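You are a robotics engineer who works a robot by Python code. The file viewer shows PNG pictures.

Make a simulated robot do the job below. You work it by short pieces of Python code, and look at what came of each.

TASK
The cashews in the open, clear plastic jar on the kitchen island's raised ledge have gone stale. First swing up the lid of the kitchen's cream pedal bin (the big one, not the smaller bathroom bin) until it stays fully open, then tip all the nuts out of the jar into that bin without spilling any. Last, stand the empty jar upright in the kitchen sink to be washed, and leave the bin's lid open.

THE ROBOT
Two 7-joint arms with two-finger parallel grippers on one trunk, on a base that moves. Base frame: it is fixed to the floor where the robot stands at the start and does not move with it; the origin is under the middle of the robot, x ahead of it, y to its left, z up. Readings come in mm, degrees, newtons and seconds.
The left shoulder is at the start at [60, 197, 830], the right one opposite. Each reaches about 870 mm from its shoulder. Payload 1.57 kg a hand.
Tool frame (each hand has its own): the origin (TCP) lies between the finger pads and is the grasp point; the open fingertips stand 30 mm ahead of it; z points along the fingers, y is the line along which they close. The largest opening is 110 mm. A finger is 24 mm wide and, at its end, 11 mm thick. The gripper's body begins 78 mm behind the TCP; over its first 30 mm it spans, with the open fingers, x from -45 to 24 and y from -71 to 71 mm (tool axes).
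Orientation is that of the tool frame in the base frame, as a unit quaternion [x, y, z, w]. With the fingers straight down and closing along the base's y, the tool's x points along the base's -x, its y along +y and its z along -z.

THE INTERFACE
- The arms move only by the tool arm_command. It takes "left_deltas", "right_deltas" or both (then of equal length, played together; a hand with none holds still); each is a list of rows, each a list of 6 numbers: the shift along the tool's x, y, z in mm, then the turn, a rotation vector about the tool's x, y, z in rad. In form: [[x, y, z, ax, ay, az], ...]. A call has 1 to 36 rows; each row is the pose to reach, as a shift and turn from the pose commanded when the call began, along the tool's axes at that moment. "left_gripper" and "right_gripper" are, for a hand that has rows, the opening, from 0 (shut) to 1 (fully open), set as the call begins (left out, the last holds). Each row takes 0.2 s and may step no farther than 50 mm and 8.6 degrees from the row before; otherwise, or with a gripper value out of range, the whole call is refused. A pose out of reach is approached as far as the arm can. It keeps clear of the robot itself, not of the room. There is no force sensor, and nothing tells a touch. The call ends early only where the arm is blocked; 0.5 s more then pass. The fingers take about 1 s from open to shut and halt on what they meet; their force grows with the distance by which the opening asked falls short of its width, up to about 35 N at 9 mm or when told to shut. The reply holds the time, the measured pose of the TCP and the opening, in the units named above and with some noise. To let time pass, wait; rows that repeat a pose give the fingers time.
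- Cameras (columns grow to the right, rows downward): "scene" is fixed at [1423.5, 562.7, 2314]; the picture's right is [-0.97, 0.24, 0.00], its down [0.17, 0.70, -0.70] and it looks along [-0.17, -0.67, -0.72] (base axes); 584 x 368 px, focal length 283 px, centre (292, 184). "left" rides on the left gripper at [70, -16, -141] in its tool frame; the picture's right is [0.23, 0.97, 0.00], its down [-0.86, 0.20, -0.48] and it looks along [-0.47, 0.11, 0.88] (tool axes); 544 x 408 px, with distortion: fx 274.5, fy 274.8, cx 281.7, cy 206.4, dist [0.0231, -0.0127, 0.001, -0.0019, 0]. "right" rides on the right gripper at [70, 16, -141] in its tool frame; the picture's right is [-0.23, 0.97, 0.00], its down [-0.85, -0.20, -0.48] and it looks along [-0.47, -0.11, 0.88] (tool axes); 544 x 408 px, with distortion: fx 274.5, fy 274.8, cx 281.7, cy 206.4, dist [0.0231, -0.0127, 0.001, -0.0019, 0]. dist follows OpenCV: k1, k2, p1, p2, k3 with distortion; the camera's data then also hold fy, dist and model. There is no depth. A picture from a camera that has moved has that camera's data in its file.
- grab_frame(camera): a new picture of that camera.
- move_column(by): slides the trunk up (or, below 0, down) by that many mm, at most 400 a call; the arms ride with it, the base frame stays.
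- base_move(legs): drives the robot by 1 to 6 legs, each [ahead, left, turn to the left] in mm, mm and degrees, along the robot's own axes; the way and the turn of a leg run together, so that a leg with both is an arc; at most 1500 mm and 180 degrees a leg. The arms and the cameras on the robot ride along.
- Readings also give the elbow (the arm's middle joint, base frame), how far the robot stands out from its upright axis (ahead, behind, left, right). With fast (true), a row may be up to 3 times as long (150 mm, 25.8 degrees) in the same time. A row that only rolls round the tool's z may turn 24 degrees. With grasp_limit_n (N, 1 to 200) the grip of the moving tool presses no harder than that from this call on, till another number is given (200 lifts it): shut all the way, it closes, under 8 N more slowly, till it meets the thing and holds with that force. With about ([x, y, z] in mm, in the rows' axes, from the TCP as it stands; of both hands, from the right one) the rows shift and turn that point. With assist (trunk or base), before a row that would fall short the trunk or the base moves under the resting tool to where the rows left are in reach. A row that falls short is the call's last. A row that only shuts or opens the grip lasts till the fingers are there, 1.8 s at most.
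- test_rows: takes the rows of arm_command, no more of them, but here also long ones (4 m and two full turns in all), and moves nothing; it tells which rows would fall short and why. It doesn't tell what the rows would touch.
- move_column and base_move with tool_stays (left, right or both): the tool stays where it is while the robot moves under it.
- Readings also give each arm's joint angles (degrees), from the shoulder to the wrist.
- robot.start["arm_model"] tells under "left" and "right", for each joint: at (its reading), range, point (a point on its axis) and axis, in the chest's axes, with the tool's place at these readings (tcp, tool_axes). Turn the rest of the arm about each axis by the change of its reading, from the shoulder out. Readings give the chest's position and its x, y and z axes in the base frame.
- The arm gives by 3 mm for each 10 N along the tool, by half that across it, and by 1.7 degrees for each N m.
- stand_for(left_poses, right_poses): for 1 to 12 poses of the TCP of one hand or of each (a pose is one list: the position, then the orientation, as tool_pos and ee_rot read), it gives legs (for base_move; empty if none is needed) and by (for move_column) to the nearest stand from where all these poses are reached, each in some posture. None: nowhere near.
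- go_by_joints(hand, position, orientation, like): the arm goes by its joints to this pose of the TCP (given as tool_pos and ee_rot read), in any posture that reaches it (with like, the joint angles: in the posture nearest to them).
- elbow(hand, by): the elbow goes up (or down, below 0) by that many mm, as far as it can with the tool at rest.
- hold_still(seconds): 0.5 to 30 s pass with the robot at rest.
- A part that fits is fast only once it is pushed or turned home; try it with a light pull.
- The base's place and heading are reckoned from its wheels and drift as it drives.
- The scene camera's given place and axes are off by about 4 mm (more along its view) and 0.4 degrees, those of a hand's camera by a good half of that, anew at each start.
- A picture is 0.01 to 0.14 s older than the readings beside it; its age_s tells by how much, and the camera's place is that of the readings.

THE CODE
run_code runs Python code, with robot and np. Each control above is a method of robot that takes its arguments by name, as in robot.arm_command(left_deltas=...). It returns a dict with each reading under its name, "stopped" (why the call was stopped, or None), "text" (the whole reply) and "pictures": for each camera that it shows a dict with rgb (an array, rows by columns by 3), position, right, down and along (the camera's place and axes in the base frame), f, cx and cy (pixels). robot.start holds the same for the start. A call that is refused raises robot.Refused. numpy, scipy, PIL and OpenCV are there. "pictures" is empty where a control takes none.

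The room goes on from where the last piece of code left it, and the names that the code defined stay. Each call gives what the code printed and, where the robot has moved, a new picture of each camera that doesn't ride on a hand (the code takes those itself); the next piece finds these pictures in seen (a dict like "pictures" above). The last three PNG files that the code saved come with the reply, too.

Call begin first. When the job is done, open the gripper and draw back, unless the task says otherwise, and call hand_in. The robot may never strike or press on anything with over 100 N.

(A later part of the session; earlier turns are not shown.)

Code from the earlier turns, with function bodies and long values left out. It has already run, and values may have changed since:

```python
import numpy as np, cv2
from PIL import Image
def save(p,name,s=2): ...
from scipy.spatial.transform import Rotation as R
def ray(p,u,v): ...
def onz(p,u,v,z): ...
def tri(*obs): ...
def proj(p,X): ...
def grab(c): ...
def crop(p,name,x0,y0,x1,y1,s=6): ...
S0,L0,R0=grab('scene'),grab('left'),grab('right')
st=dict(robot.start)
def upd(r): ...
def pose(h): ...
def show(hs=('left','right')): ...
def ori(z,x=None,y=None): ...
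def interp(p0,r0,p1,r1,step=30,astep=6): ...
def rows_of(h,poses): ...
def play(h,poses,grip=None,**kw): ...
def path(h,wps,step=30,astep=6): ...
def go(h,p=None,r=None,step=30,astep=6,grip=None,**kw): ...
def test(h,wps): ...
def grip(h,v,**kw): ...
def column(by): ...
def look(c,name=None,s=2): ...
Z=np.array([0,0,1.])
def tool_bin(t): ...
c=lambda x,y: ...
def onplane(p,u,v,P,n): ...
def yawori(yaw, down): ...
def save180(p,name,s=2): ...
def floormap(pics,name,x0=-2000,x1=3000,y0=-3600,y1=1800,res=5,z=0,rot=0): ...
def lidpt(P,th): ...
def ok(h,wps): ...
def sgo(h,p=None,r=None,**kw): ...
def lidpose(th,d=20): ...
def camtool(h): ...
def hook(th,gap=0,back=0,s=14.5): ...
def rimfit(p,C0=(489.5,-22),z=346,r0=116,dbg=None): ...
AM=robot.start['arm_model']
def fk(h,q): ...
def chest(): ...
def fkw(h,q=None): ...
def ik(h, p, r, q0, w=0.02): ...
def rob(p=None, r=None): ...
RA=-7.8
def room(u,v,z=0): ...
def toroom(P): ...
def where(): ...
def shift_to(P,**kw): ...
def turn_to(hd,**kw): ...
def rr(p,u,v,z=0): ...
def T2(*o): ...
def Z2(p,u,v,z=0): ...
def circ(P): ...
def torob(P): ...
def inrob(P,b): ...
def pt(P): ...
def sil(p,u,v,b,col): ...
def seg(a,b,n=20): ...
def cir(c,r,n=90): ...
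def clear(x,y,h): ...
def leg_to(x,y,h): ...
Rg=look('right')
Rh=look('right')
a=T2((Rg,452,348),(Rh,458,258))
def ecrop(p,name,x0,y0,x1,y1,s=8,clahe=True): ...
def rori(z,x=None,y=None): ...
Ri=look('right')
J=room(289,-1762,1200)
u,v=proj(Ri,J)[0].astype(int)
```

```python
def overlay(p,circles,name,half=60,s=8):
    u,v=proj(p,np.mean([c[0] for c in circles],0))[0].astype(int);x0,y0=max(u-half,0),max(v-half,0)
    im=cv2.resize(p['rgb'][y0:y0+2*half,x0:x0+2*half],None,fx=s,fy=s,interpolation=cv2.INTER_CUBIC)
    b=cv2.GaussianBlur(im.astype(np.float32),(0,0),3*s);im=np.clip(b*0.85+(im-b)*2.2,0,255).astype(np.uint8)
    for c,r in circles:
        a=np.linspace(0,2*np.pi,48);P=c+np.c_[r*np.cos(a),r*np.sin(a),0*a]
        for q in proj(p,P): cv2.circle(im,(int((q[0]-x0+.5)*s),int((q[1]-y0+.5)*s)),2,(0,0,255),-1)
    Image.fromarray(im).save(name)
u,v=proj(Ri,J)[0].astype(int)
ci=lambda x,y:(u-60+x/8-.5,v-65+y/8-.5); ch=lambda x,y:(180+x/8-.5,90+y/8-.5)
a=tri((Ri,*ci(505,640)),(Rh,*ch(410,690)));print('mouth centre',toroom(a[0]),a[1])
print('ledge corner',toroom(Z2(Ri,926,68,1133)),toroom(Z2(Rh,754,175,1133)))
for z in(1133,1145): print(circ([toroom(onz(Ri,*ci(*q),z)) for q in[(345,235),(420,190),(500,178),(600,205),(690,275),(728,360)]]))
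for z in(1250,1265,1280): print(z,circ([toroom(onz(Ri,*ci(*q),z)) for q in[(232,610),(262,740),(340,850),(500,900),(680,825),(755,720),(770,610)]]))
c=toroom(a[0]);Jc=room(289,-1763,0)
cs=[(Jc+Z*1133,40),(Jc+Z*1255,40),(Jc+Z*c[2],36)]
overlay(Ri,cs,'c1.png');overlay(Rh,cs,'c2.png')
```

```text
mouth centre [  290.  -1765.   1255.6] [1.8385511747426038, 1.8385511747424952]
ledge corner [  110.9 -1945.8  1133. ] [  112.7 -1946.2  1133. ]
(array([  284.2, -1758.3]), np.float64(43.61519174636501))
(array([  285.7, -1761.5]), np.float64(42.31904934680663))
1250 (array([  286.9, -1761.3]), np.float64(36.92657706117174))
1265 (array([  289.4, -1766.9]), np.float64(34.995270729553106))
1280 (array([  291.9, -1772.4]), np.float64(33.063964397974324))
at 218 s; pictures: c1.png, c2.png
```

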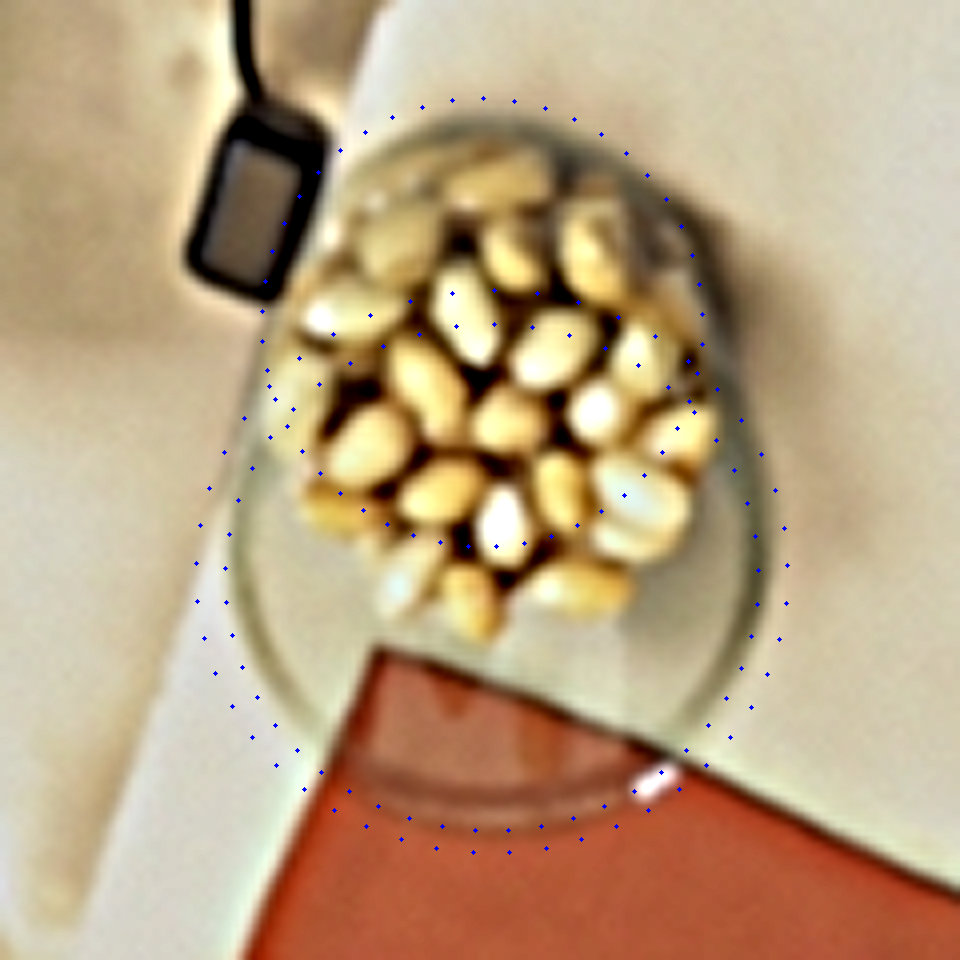

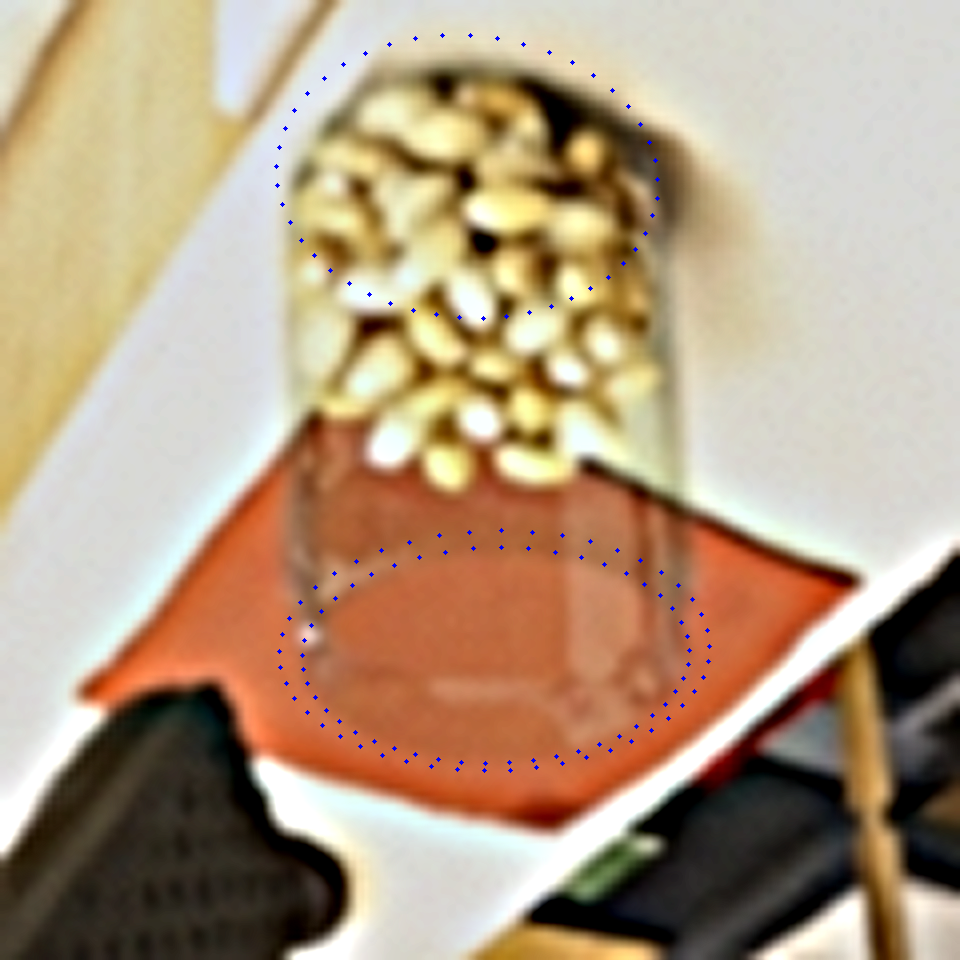

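```python
def side(yaw,down=0,roll=0):  # horizontal tool, camera on top
    y=np.radians(yaw);d=np.radians(down);h=np.array([np.cos(y),np.sin(y),0])
    return ori(h*np.cos(d)-Z*np.sin(d),x=h*np.sin(d)+Z*np.cos(d))*R.from_euler('z',roll,degrees=True)
def tochest(p,r,dz=0):
    c,rc=chest();return rc.inv().apply(np.array(p)-c-Z*dz),rc.inv()*r
rng=np.random.default_rng(0)
def sols(h,p,r,n=25):
    rg=np.array(AM[h]['range']);out=[]
    for i in range(n):
        q,e=ik(h,p,r,rng.uniform(rg[:,0]*0.8,rg[:,1]*0.8),w=0.005)
        if e<2: out.append(q)
    return out
Jg=room(288,-1762,1197)
for yaw in(100,):
  for dz in(-100,-250):
    print('grasp yaw',yaw,'dz',dz)
    p,r=tochest(Jg,side(yaw+RA,8),dz);print(p)
    for q in sols('right',p,r,20): print('  ',np.round(q),'elbow',np.round(fk('right',q)[2][3]))
print('pour start')
for q in sols('right',np.array([650,20,-120]),side(0,8),20): print('  ',np.round(q),'elbow',np.round(fk('right',q)[2][3]))
```

```text
grasp yaw 100 dz -100
[ 351.4 -604.3  -97.7]
   [-34. 106. -83. 134. 161.  24. 125.] elbow [324. -57. -88.]
   [  84.   55.   54.  134. -149.  100.  -38.] elbow [ 115. -458.  164.]
   [  67.   42.   35.  134. -140.   89.  -23.] elbow [ 167. -400.  212.]
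   [ -18.   59.  -58.  134. -134.   42.   28.] elbow [ 329. -139.  146.]
   [  42.   36.    8.  134. -134.   78.  -11.] elbow [ 219. -333.  232.]
   [  35.   36.    1.  134. -134.   75.   -8.] elbow [ 230. -317.  233.]
   [  13.   38.  -23.  134. -131.   65.    2.] elbow [ 267. -260.  225.]
   [-35. 106. -83. 134. -20. -25. -54.] elbow [323. -58. -90.]
   [ -21.   63.  -61.  134.   45.  -38. -148.] elbow [ 335. -125.  129.]
   [ 56.  38.  22. 134.  43. -84. 163.] elbow [ 193. -369.  225.]
   [ -24.   68.  -65.  134. -139.   35.   40.] elbow [ 340. -108.  105.]
   [ 82.  53.  52. 134.  32. -98. 144.] elbow [ 122. -451.  172.]
   [ -18.   59.  -58.  134. -134.   42.   27.] elbow [ 329. -139.  146.]
   [ 73.  46.  42. 134.  37. -93. 152.] elbow [ 151. -420.  200.]
   [ 104.  119.   88.  134.  160.  107. -107.] elbow [  25. -470. -148.]
   [ 65.  41.  33. 134.  40. -88. 158.] elbow [ 172. -395.  215.]
   [-32.  92. -77. 134.   8. -23. -90.] elbow [340. -61. -18.]
   [ 42.  36.   8. 134.  45. -78. 169.] elbow [ 218. -335.  232.]
   [ -17.   58.  -57.  134. -133.   43.   26.] elbow [ 327. -144.  152.]
grasp yaw 100 dz -250
[ 351.2 -604.1   52.3]
   [  73.   11.   41.  133. -124.   62.  -36.] elbow [ 105. -270.  302.]
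   [ 102.   80.  103.  133.   23. -112.   90.] elbow [  28. -502.   61.]
   [  74.  130.  138.  133.  -27. -110.   30.] elbow [ 154. -436. -176.]
   [ 40.   8.   6. 133.  57. -57. 147.] elbow [ 121. -245.  304.]
   [  78.  126.  133.  133.  157.  112. -145.] elbow [ 138. -452. -162.]
   [ -10.   12.  -47.  133. -123.   50.  -27.] elbow [ 148. -208.  301.]
   [  28.    8.   -6.  133. -123.   56.  -32.] elbow [ 126. -238.  304.]
   [  68.  133.  144.  133.  -30. -107.   25.] elbow [ 169. -419. -189.]
   [ -37.   51.  -91.  133. -151.   19.   27.] elbow [271. -79. 198.]
   [ -27.  102. -113.  133.  -56.  -41.  -37.] elbow [348. -89. -47.]
   [  68.  133.  144.  133.  -30. -107.   25.] elbow [ 169. -419. -189.]
   [ 59.   9.  26. 133.  57. -60. 145.] elbow [ 113. -258.  303.]
   [ -32.   85. -105.  133.  132.   27.  124.] elbow [338. -61.  37.]
   [ 81.  12.  50. 133.  56. -64. 142.] elbow [  98. -281.  300.]
   [ -29.   96. -110.  133.  -54.  -36.  -43.] elbow [346. -77. -19.]
   [  15.    9.  -20.  133. -123.   54.  -30.] elbow [ 132. -230.  303.]
pour start
   [  23.  124.  101.  108.  161.   80. -111.] elbow [ 313. -265. -168.]
   [ -71.   64.  -50.  108. -141.   39.   23.] elbow [178.  68. 117.]
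   [-87. 120. -97. 108. 153.  28. 145.] elbow [ 109.   73. -148.]
   [ -5.  55.  34. 108.  28. -74. 146.] elbow [ 326. -156.  157.]
   [ -85.  129. -105.  108.  -34.  -32.  -19.] elbow [ 115.   47. -185.]
   [-36.  48.  -5. 108.  37. -60. 169.] elbow [267. -49. 182.]
   [  -1.   57.   38.  108. -154.   75.  -37.] elbow [ 333. -169.  149.]
   [ -84.   88.  -74.  108. -161.   25.   69.] elbow [123. 109.  -0.]
   [ -56.   53.  -29.  108. -140.   50.    4.] elbow [223.  13. 164.]
   [-36.  48.  -5. 108.  37. -60. 169.] elbow [267. -49. 182.]
   [ -22.   49.   12.  108. -146.   66.  -21.] elbow [294. -95. 179.]
   [-87. 113. -91. 108. 161.  25. 130.] elbow [ 107.   88. -117.]
   [-21.  49.  13. 108.  33. -67. 159.] elbow [296. -98. 179.]
   [  9.  66.  52. 108.  19. -80. 130.] elbow [ 351. -215.  109.]
   [-36.  48.  -5. 108.  37. -60. 169.] elbow [267. -49. 182.]
   [-87. 113. -91. 108. 161.  25. 130.] elbow [ 107.   88. -117.]
   [ 21.  88.  74. 108.   4. -85. 105.] elbow [ 361. -275.    0.]
   [-87. 117. -95. 108. 155.  27. 141.] elbow [ 108.   78. -139.]
   [  23.  124.  101.  108.  161.   80. -111.] elbow [ 313. -265. -168.]
at 218 s; pictures: none, as the robot has not moved
```

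```python
sgo('right',*rob([470,-300,1440],yawori(-20,70)))
shift_to(room(820,-2370))
column(-130)
show()
rG=side(105+RA,8)
zG=rG.as_matrix()[:,2]
Ppp=room(330,-2010,1340)
like=[30,30,20,125,-135,70,-25]
for P in(Ppp,Jg-zG*110,Jg):
    q,e=ik('right',*tochest(P,rG),like);print(np.round(q),round(e,1),toroom(fkw('right',q)[2][3]))
qT=ik('right',*tochest(Ppp,rG),like)[0]
for q in np.linspace(st['right_joint angles'],qT,8):
    p,r,pts=fkw('right',q);print(toroom(p),toroom(pts[5]))
```

```text
base room [  822.7 -2372.6] room heading 179.4 out [508.0, 323.0, 295.0, 372.0]
left p [   42.4 -2547.6  1283.2] x [0.976, -0.138, -0.17] y [-0.14, -0.99, 0.004] z [-0.168, 0.02, -0.986] w 109.8 
   q [1.5, -1.7, 9.4, 108.5, -1.4, 63.4, 8.8] elb [378.6, -2639.7, 1580.7]
right p [   74.5 -2094.6  1310.8] x [0.824, -0.45, -0.344] y [-0.481, -0.877, -0.003] z [-0.3, 0.168, -0.939] w 109.9 
   q [46.8, -1.9, 33.2, 105.2, -1.9, 56.4, 7.5] elb [433.6, -2253.8, 1576.3]
t 225.1 base [493.0, -2462.3, 171.6] chest [492.4, -2461.6, 1266.8] out [510.0, 323.0, 295.0, 372.0] trunk [-761.0, 229.0]
[ 18.  20.  34. 115. -93.  91. -49.] 0.0 [  632.3 -2150.4  1549.6]
[  27.   38.   20.  115. -115.   80.  -32.] 0.0 [  568.1 -2083.7  1492.6]
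[  34.   46.   15.  100. -124.   69.  -36.] 0.0 [  557.6 -2040.   1458.7]
[  360.7 -2065.9  1313.1] [  438.8 -2096.8  1541.1]
[  385.5 -2051.2  1286. ] [  424.7 -2111.1  1518.2]
[  403.5 -2031.7  1271.9] [  412.6 -2128.2  1494.7]
[  411.1 -2011.1  1270.1] [  402.7 -2147.8  1470.8]
[  406.4 -1994.1  1278.7] [  395.5 -2169.4  1446.6]
[  389.5 -1985.5  1295.3] [  391.2 -2192.7  1422.3]
[  362.6 -1989.8  1316.7] [  390.  -2217.2  1398. ]
[  330. -2010.  1340.] [  392.2 -2242.5  1373.8]
at 225 s; pictures: scene
```

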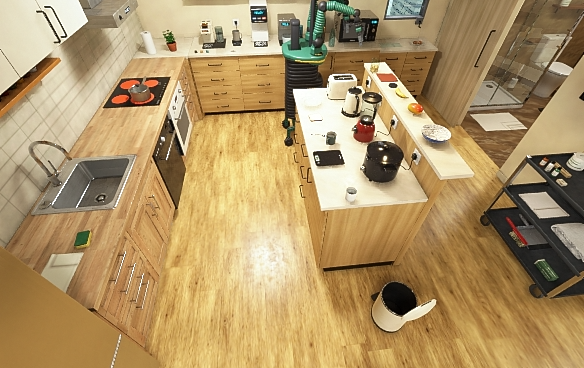

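```python
r=upd(robot.go_by_joints(hand='right',position=list(map(float,Ppp)),orientation=list(map(float,rG.as_quat())),like=list(map(float,qT))))
show(['right'])
upd(robot.hold_still(seconds=1))
Rj=grab('right');save180(Rj,'rj.png')
sgo('right',Jg-zG*150+Z*10,rG,step=20)
upd(robot.hold_still(seconds=1))
Rk=grab('right');save180(Rk,'rk.png');show(['right'])
Jc=room(288,-1762,0);cs=[(Jc+Z*1135,39),(Jc+Z*1238,39),(Jc+Z*1256,35)]
overlay(Rk,cs,'c1.png',half=80,s=6)
```

```text
right p [   53.3 -2035.1  1340.5] x [-0.018, 0.142, 0.99] y [0.992, 0.125, 0.0] z [-0.124, 0.982, -0.143] w 109.9 
   q [16.9, 18.9, 32.4, 115.0, -92.3, 90.1, -49.0] elb [340.4, -2219.1, 1550.2]
t 228.1 base [493.0, -2462.3, 171.6] chest [491.0, -2460.4, 1265.0] out [569.0, 323.0, 295.0, 405.0] trunk [-761.0, 229.0]
right p [   64.  -1931.2  1227.4] x [-0.02, 0.131, 0.991] y [0.992, 0.128, 0.004] z [-0.127, 0.983, -0.132] w 109.9 
   q [24.8, 33.4, 23.2, 119.2, -110.1, 83.6, -32.3] elb [289.8, -2162.9, 1509.2]
t 232.7 base [493.0, -2462.3, 171.6] chest [490.8, -2461.0, 1266.0] out [574.0, 323.0, 295.0, 510.0] trunk [-761.0, 229.0]
at 233 s; pictures: scene, rj.png, rk.png, c1.png
```

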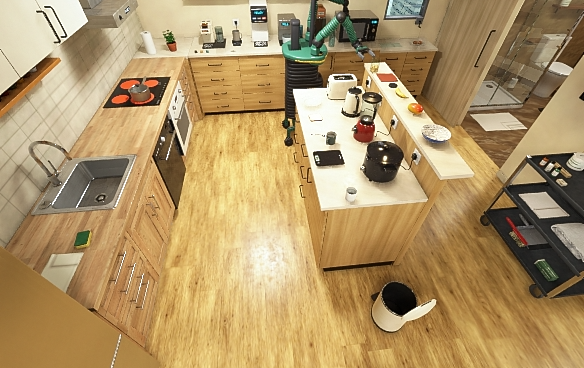

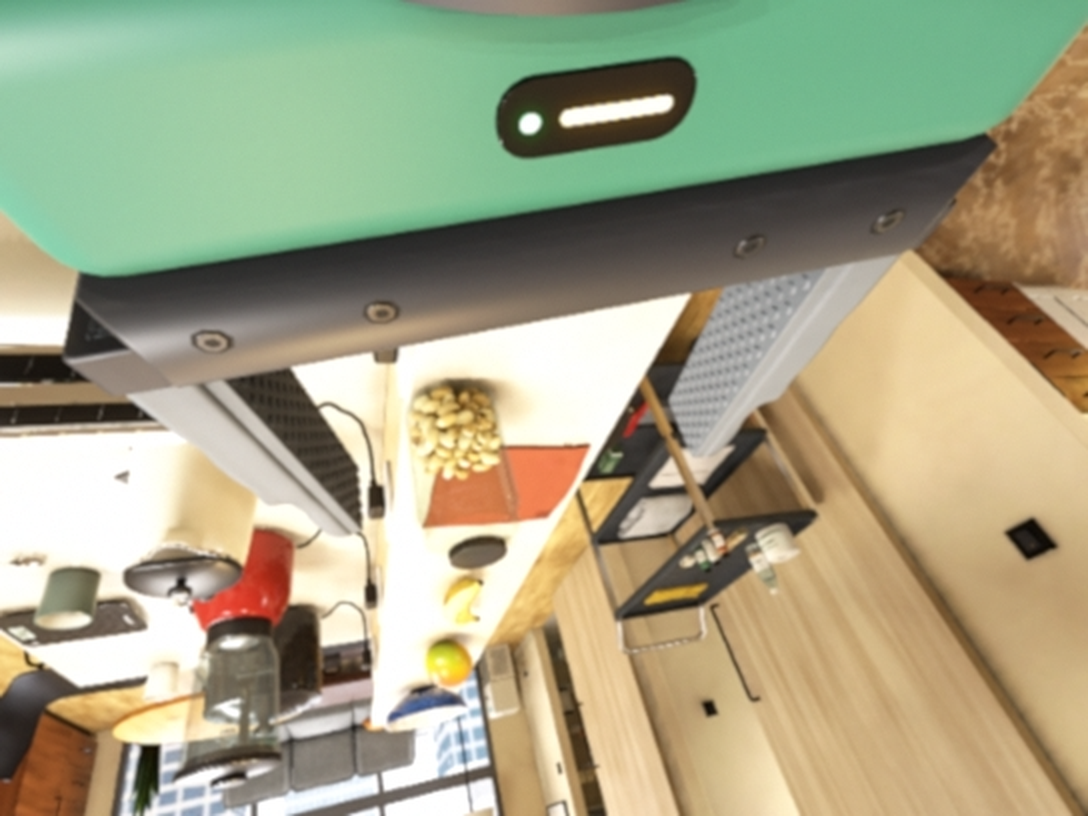

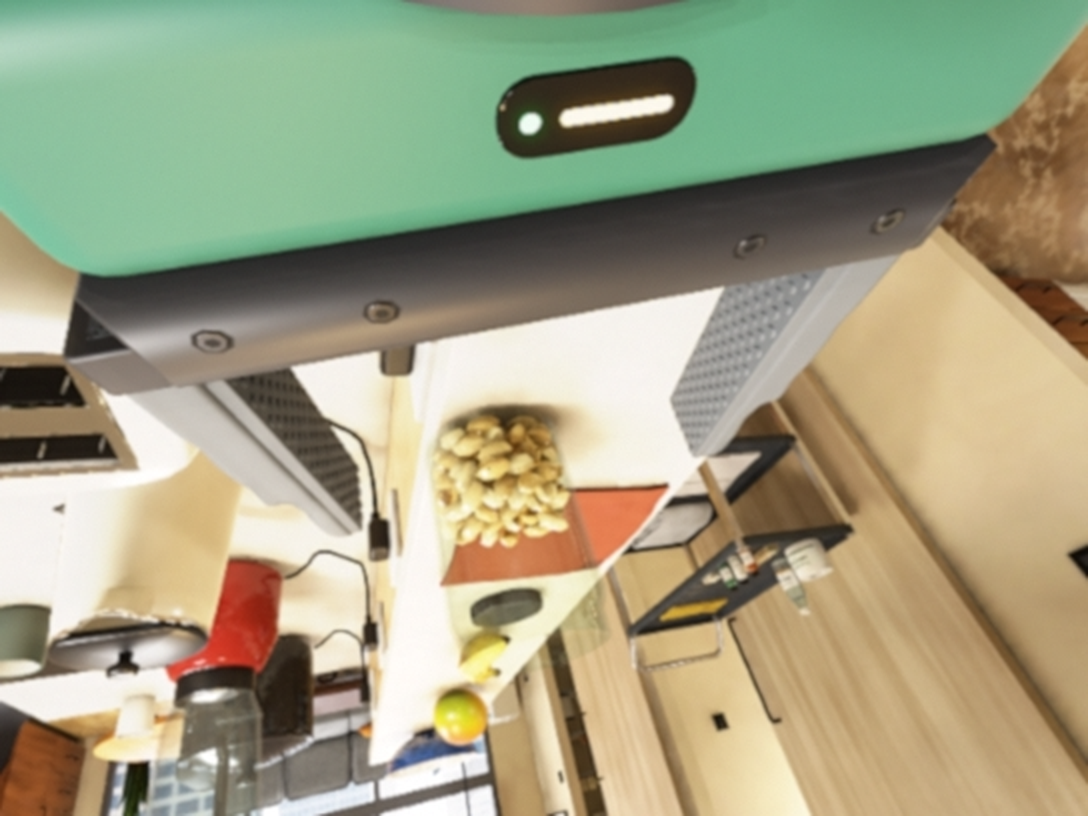

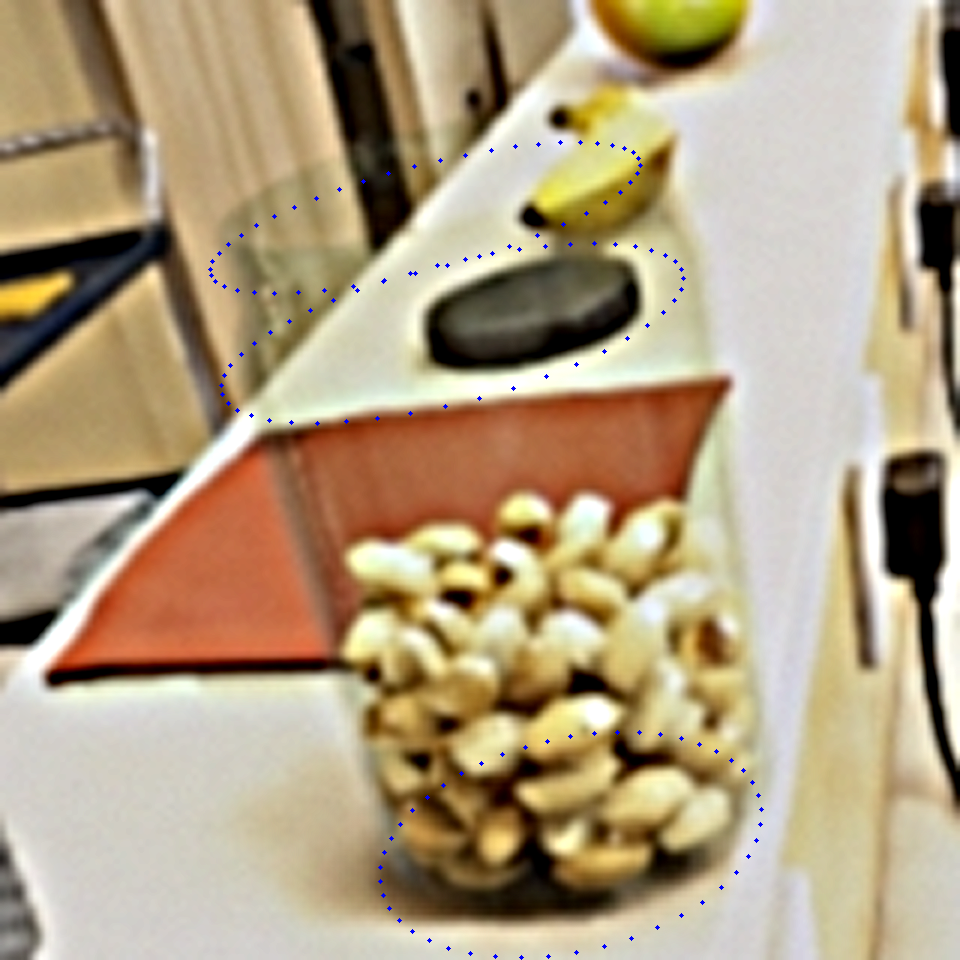

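```python
print(toroom(Z2(Ri,700,385,1135)),toroom(T2((Rk,1088-668,816-485),(Rj,1088-589,816-446))[0]),toroom(T2((Rk,1088-668,816-485),(Ri,700,385))[0]),toroom(T2((Rh,554,333),(Ri,700,385))[0]))
Jg=room(289.5,-1761,1198)
go('right',Jg-zG*70,rG,step=15)
upd(robot.hold_still(seconds=0.6))
Rl=look('right');show(['right'])
Jc=room(289.5,-1761,0);cs=[(Jc+Z*1138,39),(Jc+Z*1238,39),(Jc+Z*1258,35)]
overlay(Rl,cs,'c1.png',half=110,s=4)
```

```text
[  129.5 -1692.6  1135. ] [  141.8 -1697.   1147.3] [  137.4 -1696.4  1145.8] [  130.6 -1693.5  1137.1]
right p [   56.  -1853.1  1208.7] x [-0.013, 0.141, 0.99] y [0.992, 0.128, -0.005] z [-0.127, 0.982, -0.142] w 109.9 
   q [30.9, 39.1, 18.9, 111.3, -118.5, 76.2, -32.7] elb [283.9, -2126.7, 1486.1]
t 235.0 base [493.0, -2462.3, 171.6] chest [490.9, -2460.3, 1266.1] out [593.0, 323.0, 295.0, 586.0] trunk [-761.0, 229.0]
at 235 s; pictures: scene, right.png, c1.png
```

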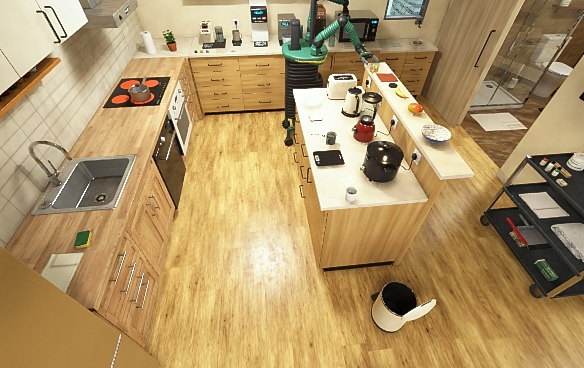

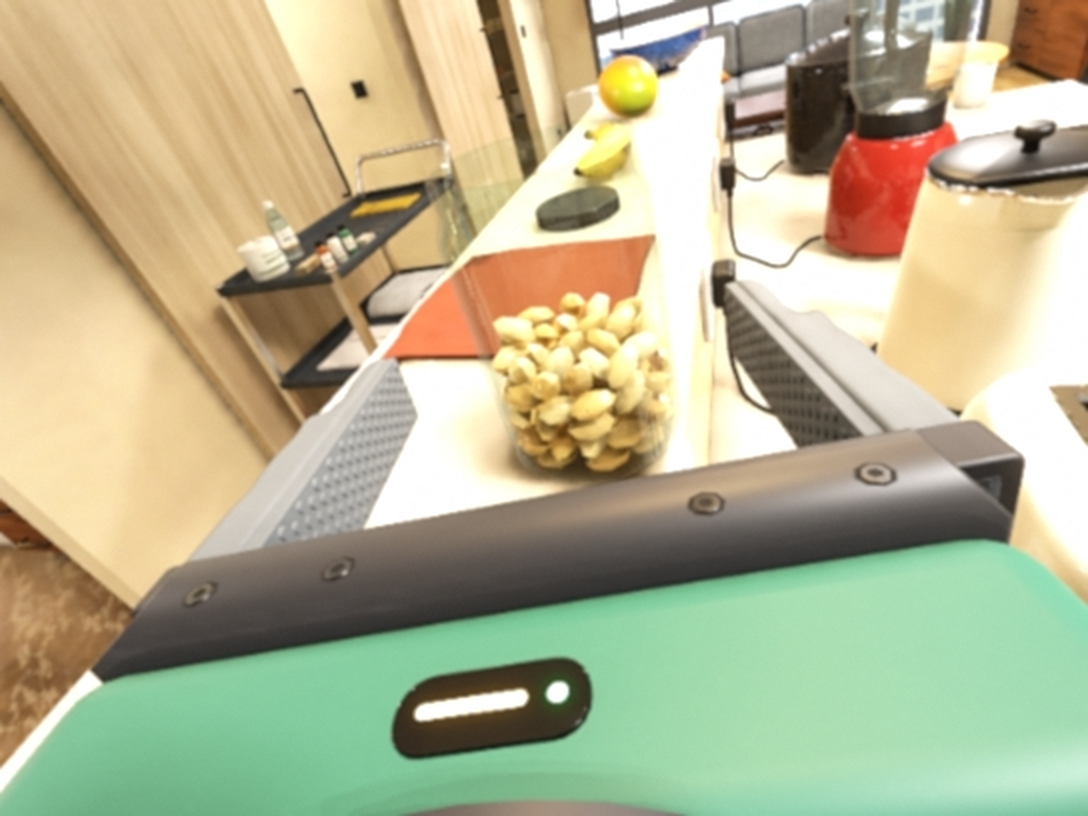

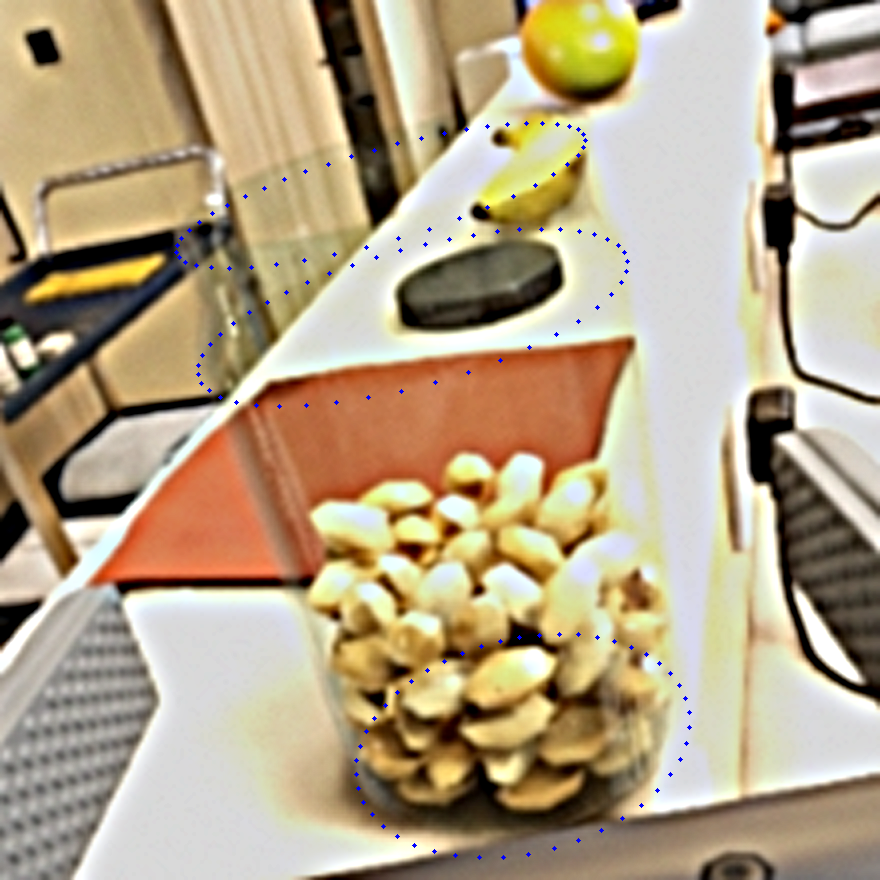

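```python
Jg=room(289,-1761,1200)
go('right',Jg+zG*5,rG,step=12)
Rm=look('right','rm.png');show(['right'])
grip('right',0.0,grasp_limit_n=22)
upd(robot.hold_still(seconds=0.6))
Rn=look('right','rn.png');show(['right'])
```

```text
right p [   49.6 -1780.1  1198.7] x [-0.019, 0.138, 0.99] y [0.993, 0.119, 0.003] z [-0.118, 0.983, -0.139] w 109.9 
   q [35.3, 45.1, 15.6, 100.4, -123.7, 68.9, -36.0] elb [281.1, -2094.8, 1462.7]
t 236.9 base [493.0, -2462.3, 171.6] chest [491.1, -2460.1, 1266.1] out [612.0, 323.0, 295.0, 657.0] trunk [-761.0, 229.0]
right p [   49.4 -1780.1  1198.8] x [-0.017, 0.14, 0.99] y [0.993, 0.119, 0.001] z [-0.118, 0.983, -0.141] w 79.5 
   q [35.3, 45.0, 15.5, 100.4, -123.6, 68.8, -35.9] elb [277.7, -2096.4, 1463.3]
t 239.7 base [493.0, -2462.3, 171.6] chest [491.1, -2459.8, 1266.2] out [597.0, 323.0, 295.0, 653.0] trunk [-761.0, 229.0]
at 240 s; pictures: scene, rm.png, rn.png
```

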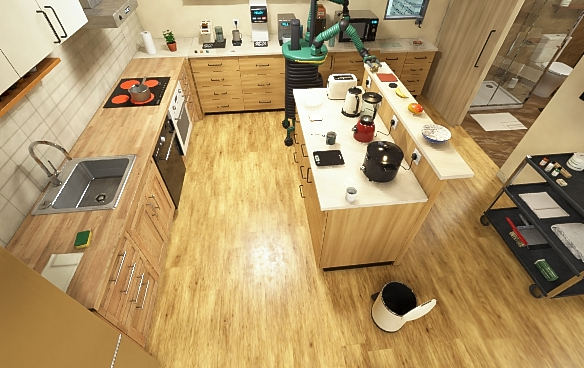

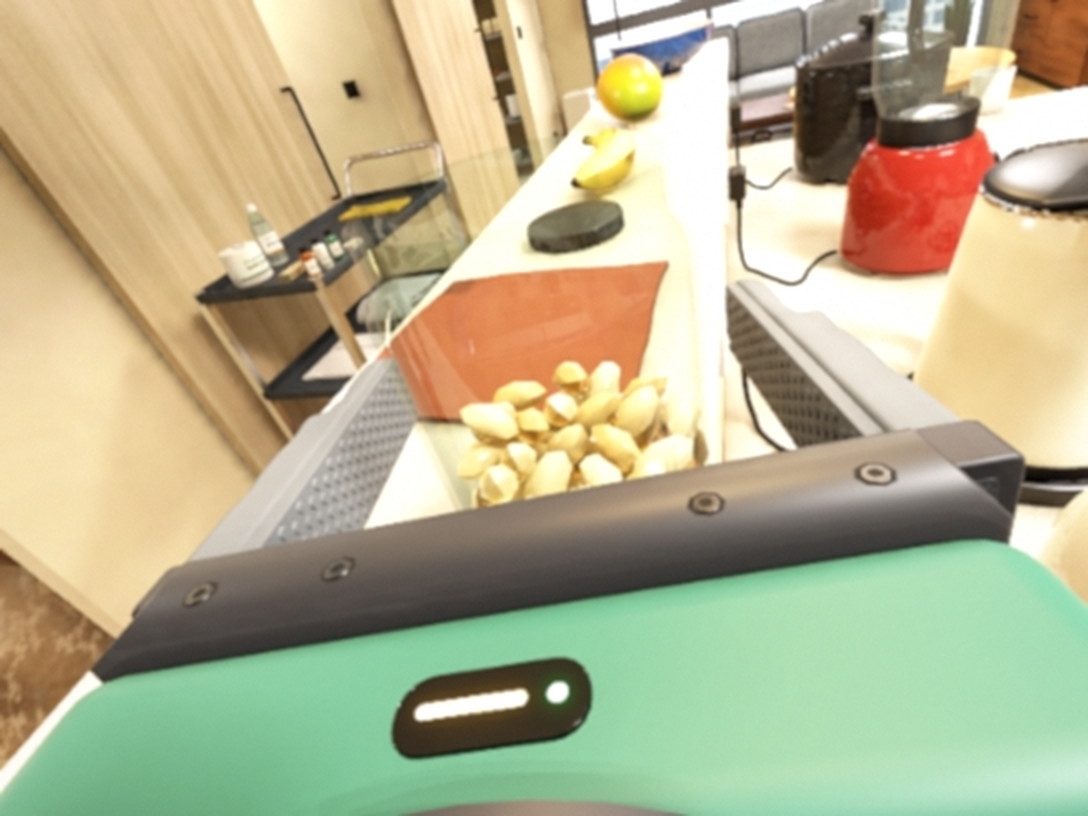

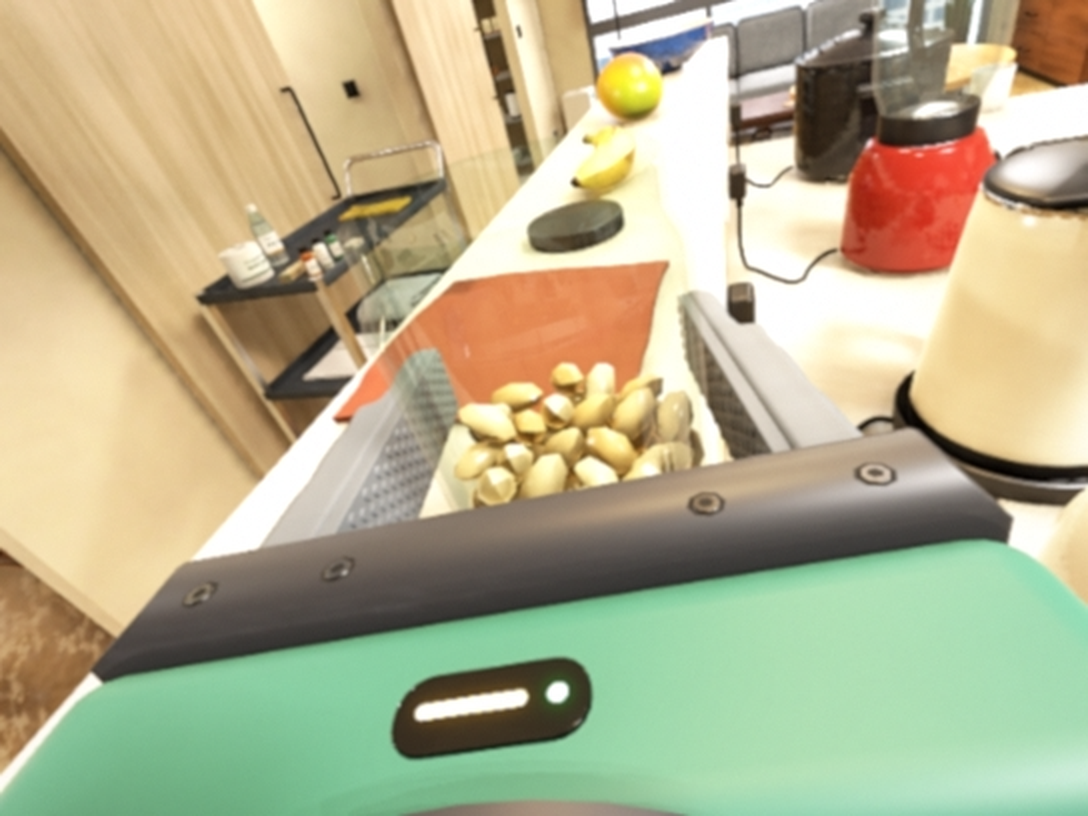

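```python
pG,rGm=pose('right')
jar_axis_t=rGm.inv().apply(Z); jar_c_t=rGm.inv().apply(room(288,-1760,pG[2])-pG)
print(jar_axis_t,jar_c_t)
go('right',pG+Z*15,rG,step=5)
go('right',pG+Z*70-zG*20,rG,step=12)
upd(robot.hold_still(seconds=1))
Ro=look('right','ro.png');show(['right'])
```

```text
[ 1.   0.  -0.1] [-0.3 -3.2 -2.3]
right p [   51.7 -1800.2  1268.7] x [-0.014, 0.129, 0.992] y [0.992, 0.124, -0.002] z [-0.123, 0.984, -0.13] w 79.5 
   q [35.8, 34.5, 18.2, 104.1, -118.3, 67.2, -42.6] elb [310.3, -2122.7, 1503.8]
t 243.1 base [493.0, -2462.3, 171.6] chest [490.6, -2459.6, 1266.3] out [591.0, 323.0, 295.0, 634.0] trunk [-761.0, 229.0]
at 243 s; pictures: scene, ro.png
```

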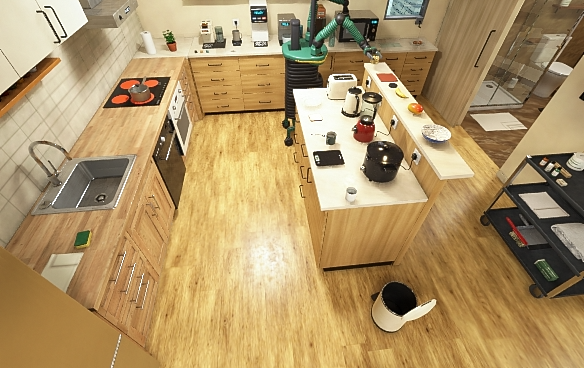

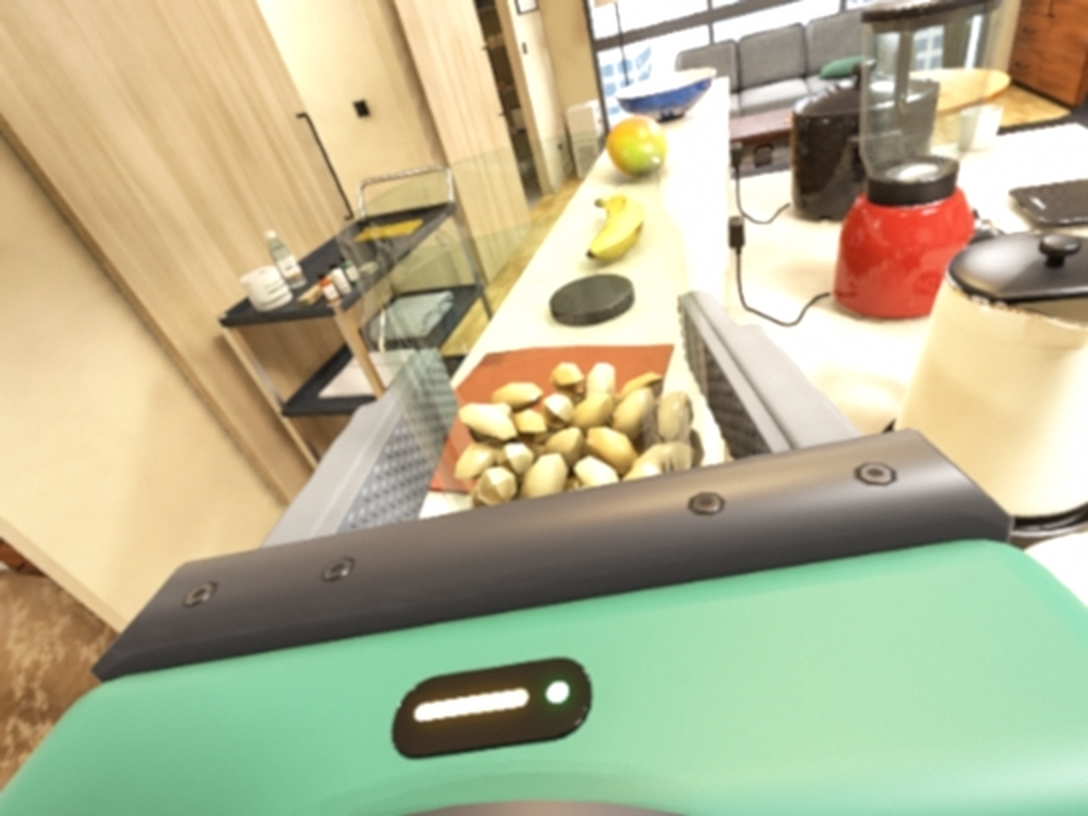

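```python
sgo('left',*rob([410,225,1290],yawori(0,80)))
wps=[(room(300,-1930,1285),side(110+RA,8)),rob([590,-300,1270],side(-40,8)),rob([615,-70,1220],side(-5,8))]
if ok('right',wps):
    play('right',path('right',wps,step=22,astep=4))
show()
Rp=look('right')
```

```text
left p [   53.3 -2625.4  1289.2] x [0.974, -0.144, -0.176] y [-0.146, -0.989, -0.001] z [-0.174, 0.027, -0.984] w 109.8 
   q [7.3, -6.8, 1.5, 112.5, 1.5, 64.1, -6.3] elb [409.0, -2647.3, 1581.0]
right p [ -104.5 -2302.   1221.1] x [-0.137, 0.034, 0.99] y [0.23, 0.973, -0.002] z [-0.964, 0.227, -0.141] w 79.5 
   q [7.4, 34.9, 37.1, 125.8, -147.8, 70.6, -30.5] elb [265.0, -2224.0, 1502.2]
t 250.4 base [493.0, -2462.3, 171.6] chest [490.9, -2461.4, 1265.8] out [651.0, 323.0, 298.0, 293.0] trunk [-761.0, 229.0]
at 250 s; pictures: scene, right.png
```

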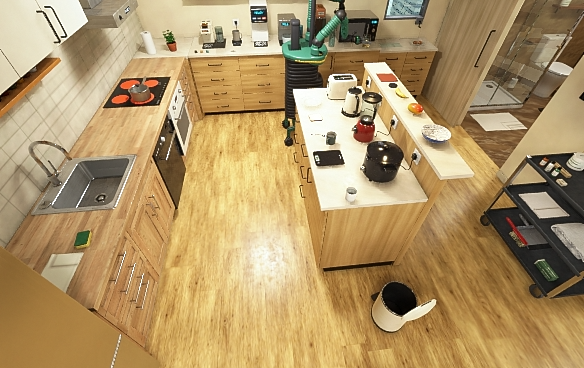

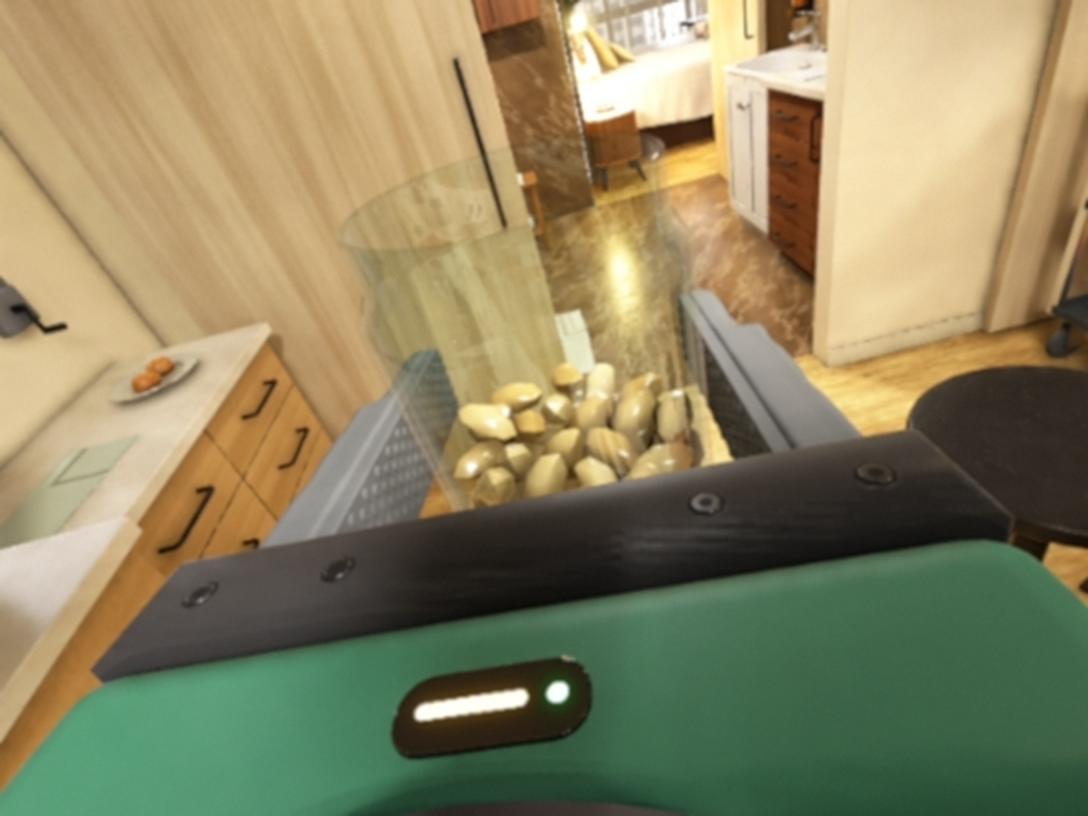

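```python
column(-150)
shift_to(room(1640,-2380))
turn_to(RA+90)
Rq=look('right','rq.png')
shift_to(room(1640,-1100))
upd(robot.hold_still(seconds=1))
Rr=look('right','rr.png');Lr=look('left');show()
```

```text
base room [ 1650.4 -2368.3] room heading 179.5 out [651.0, 328.0, 299.0, 293.0]
base room [ 1650.  -2374.1] room heading 90.4 out [650.0, 329.0, 299.0, 300.0]
base room [ 1642.5 -1092.7] room heading 90.0 out [651.0, 322.0, 300.0, 301.0]
left p [1311.  -869.2 1139.4] x [-0.136, -0.975, -0.178] y [-0.99, 0.139, -0.002] z [0.026, 0.176, -0.984] w 109.8 
   q [7.1, -6.7, 1.4, 113.0, 1.4, 63.6, -6.3] elb [1292.3, -1223.2, 1433.2]
right p [1634.4 -708.1 1070.2] x [0.033, 0.138, 0.99] y [0.975, -0.222, -0.001] z [0.22, 0.965, -0.142] w 79.5 
   q [7.7, 35.5, 37.5, 125.9, -148.1, 71.2, -30.6] elb [1715.4, -1071.4, 1354.5]
t 268.6 base [1479.0, -1305.8, 82.2] chest [1479.5, -1305.1, 1118.3] out [650.0, 322.0, 300.0, 301.0] trunk [-614.0, 376.0]
at 269 s; pictures: scene, rq.png, rr.png, left.png
```

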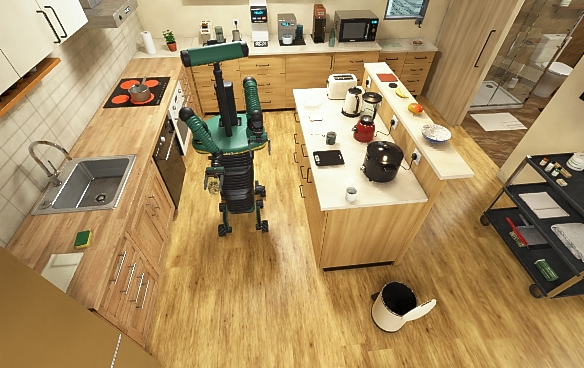

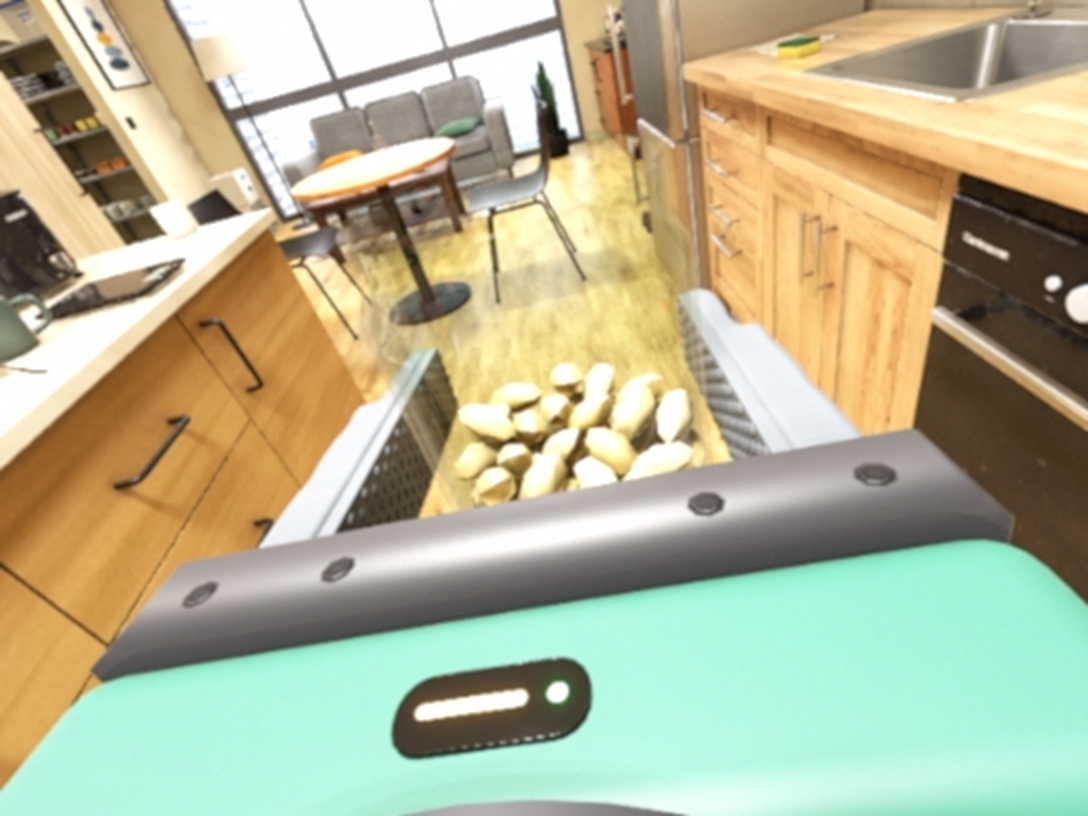

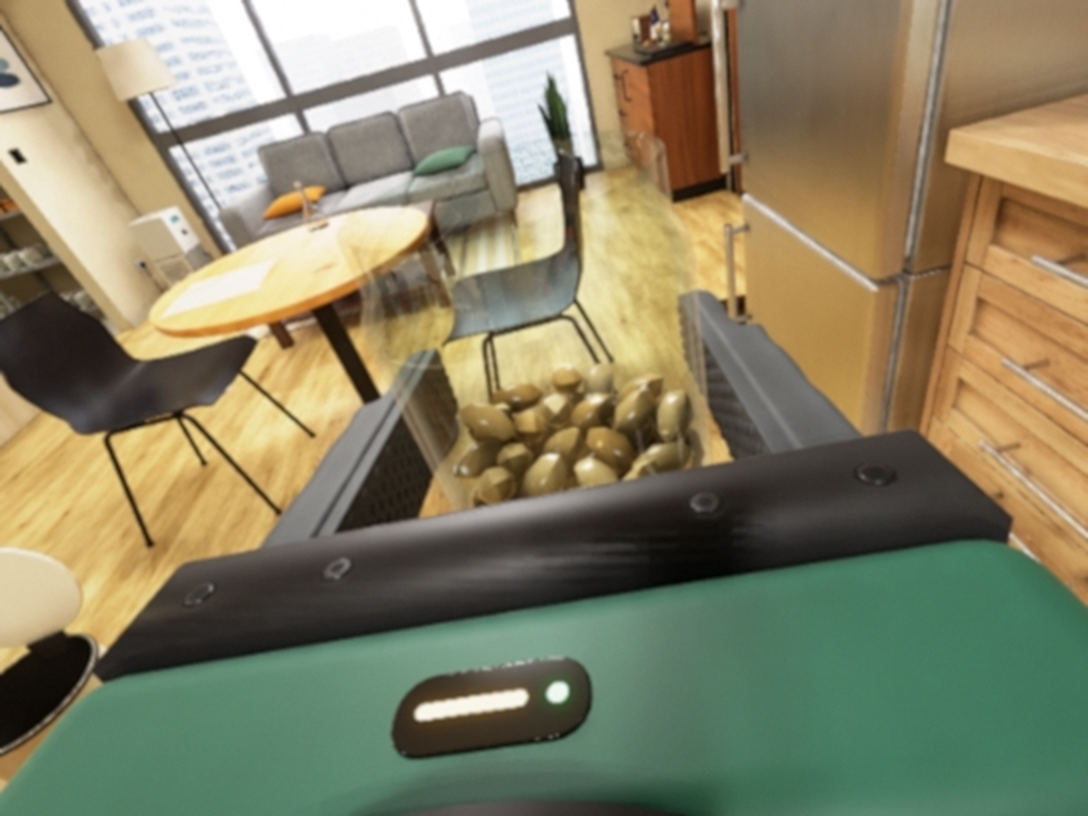

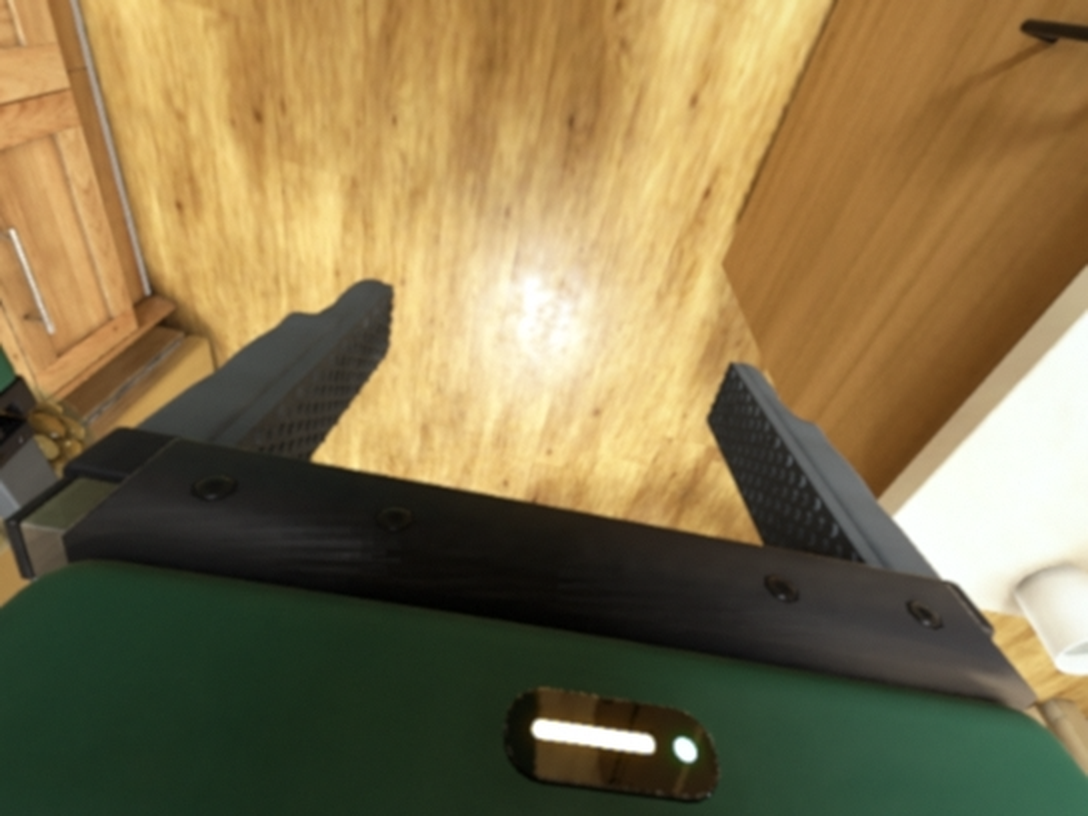

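```python
shift_to([1480,-60])
turn_to(182)
shift_to([1260,-20])
sgo('left',*rob([450,200,1100],yawori(-15,68)))
upd(robot.hold_still(seconds=1))
Ls=look('left');Rs=look('right');show();print(proj(Ls,[490,-22,346])*2)
```

```text
base room [1478.9  154.9] room heading 89.7 out [651.0, 319.0, 304.0, 296.0]
base room [1477.9  154. ] room heading -170.0 out [650.0, 332.0, 299.0, 304.0]
base room [1247.5  150.3] room heading -169.8 out [648.0, 322.0, 298.0, 305.0]
left p [ 816.8 -238.7 1100.5] x [0.905, -0.204, -0.373] y [-0.218, -0.976, 0.004] z [-0.365, 0.078, -0.928] w 109.8 
   q [4.7, -5.2, -0.1, 121.4, 10.3, 43.4, -26.0] elb [1197.5, -222.2, 1432.3]
right p [ 639.9   24.1 1070.5] x [-0.141, 0.007, 0.99] y [0.041, 0.999, -0.001] z [-0.989, 0.041, -0.141] w 79.5 
   q [7.7, 35.5, 37.5, 125.9, -148.1, 71.2, -30.6] elb [984.4, 168.9, 1355.6]
t 283.9 base [1256.6, -20.5, -177.6] chest [1254.9, -22.6, 1118.2] out [650.0, 321.0, 290.0, 305.0] trunk [-614.0, 376.0]
[[469.2 180.4]]
at 284 s; pictures: scene, left.png, right.png
```

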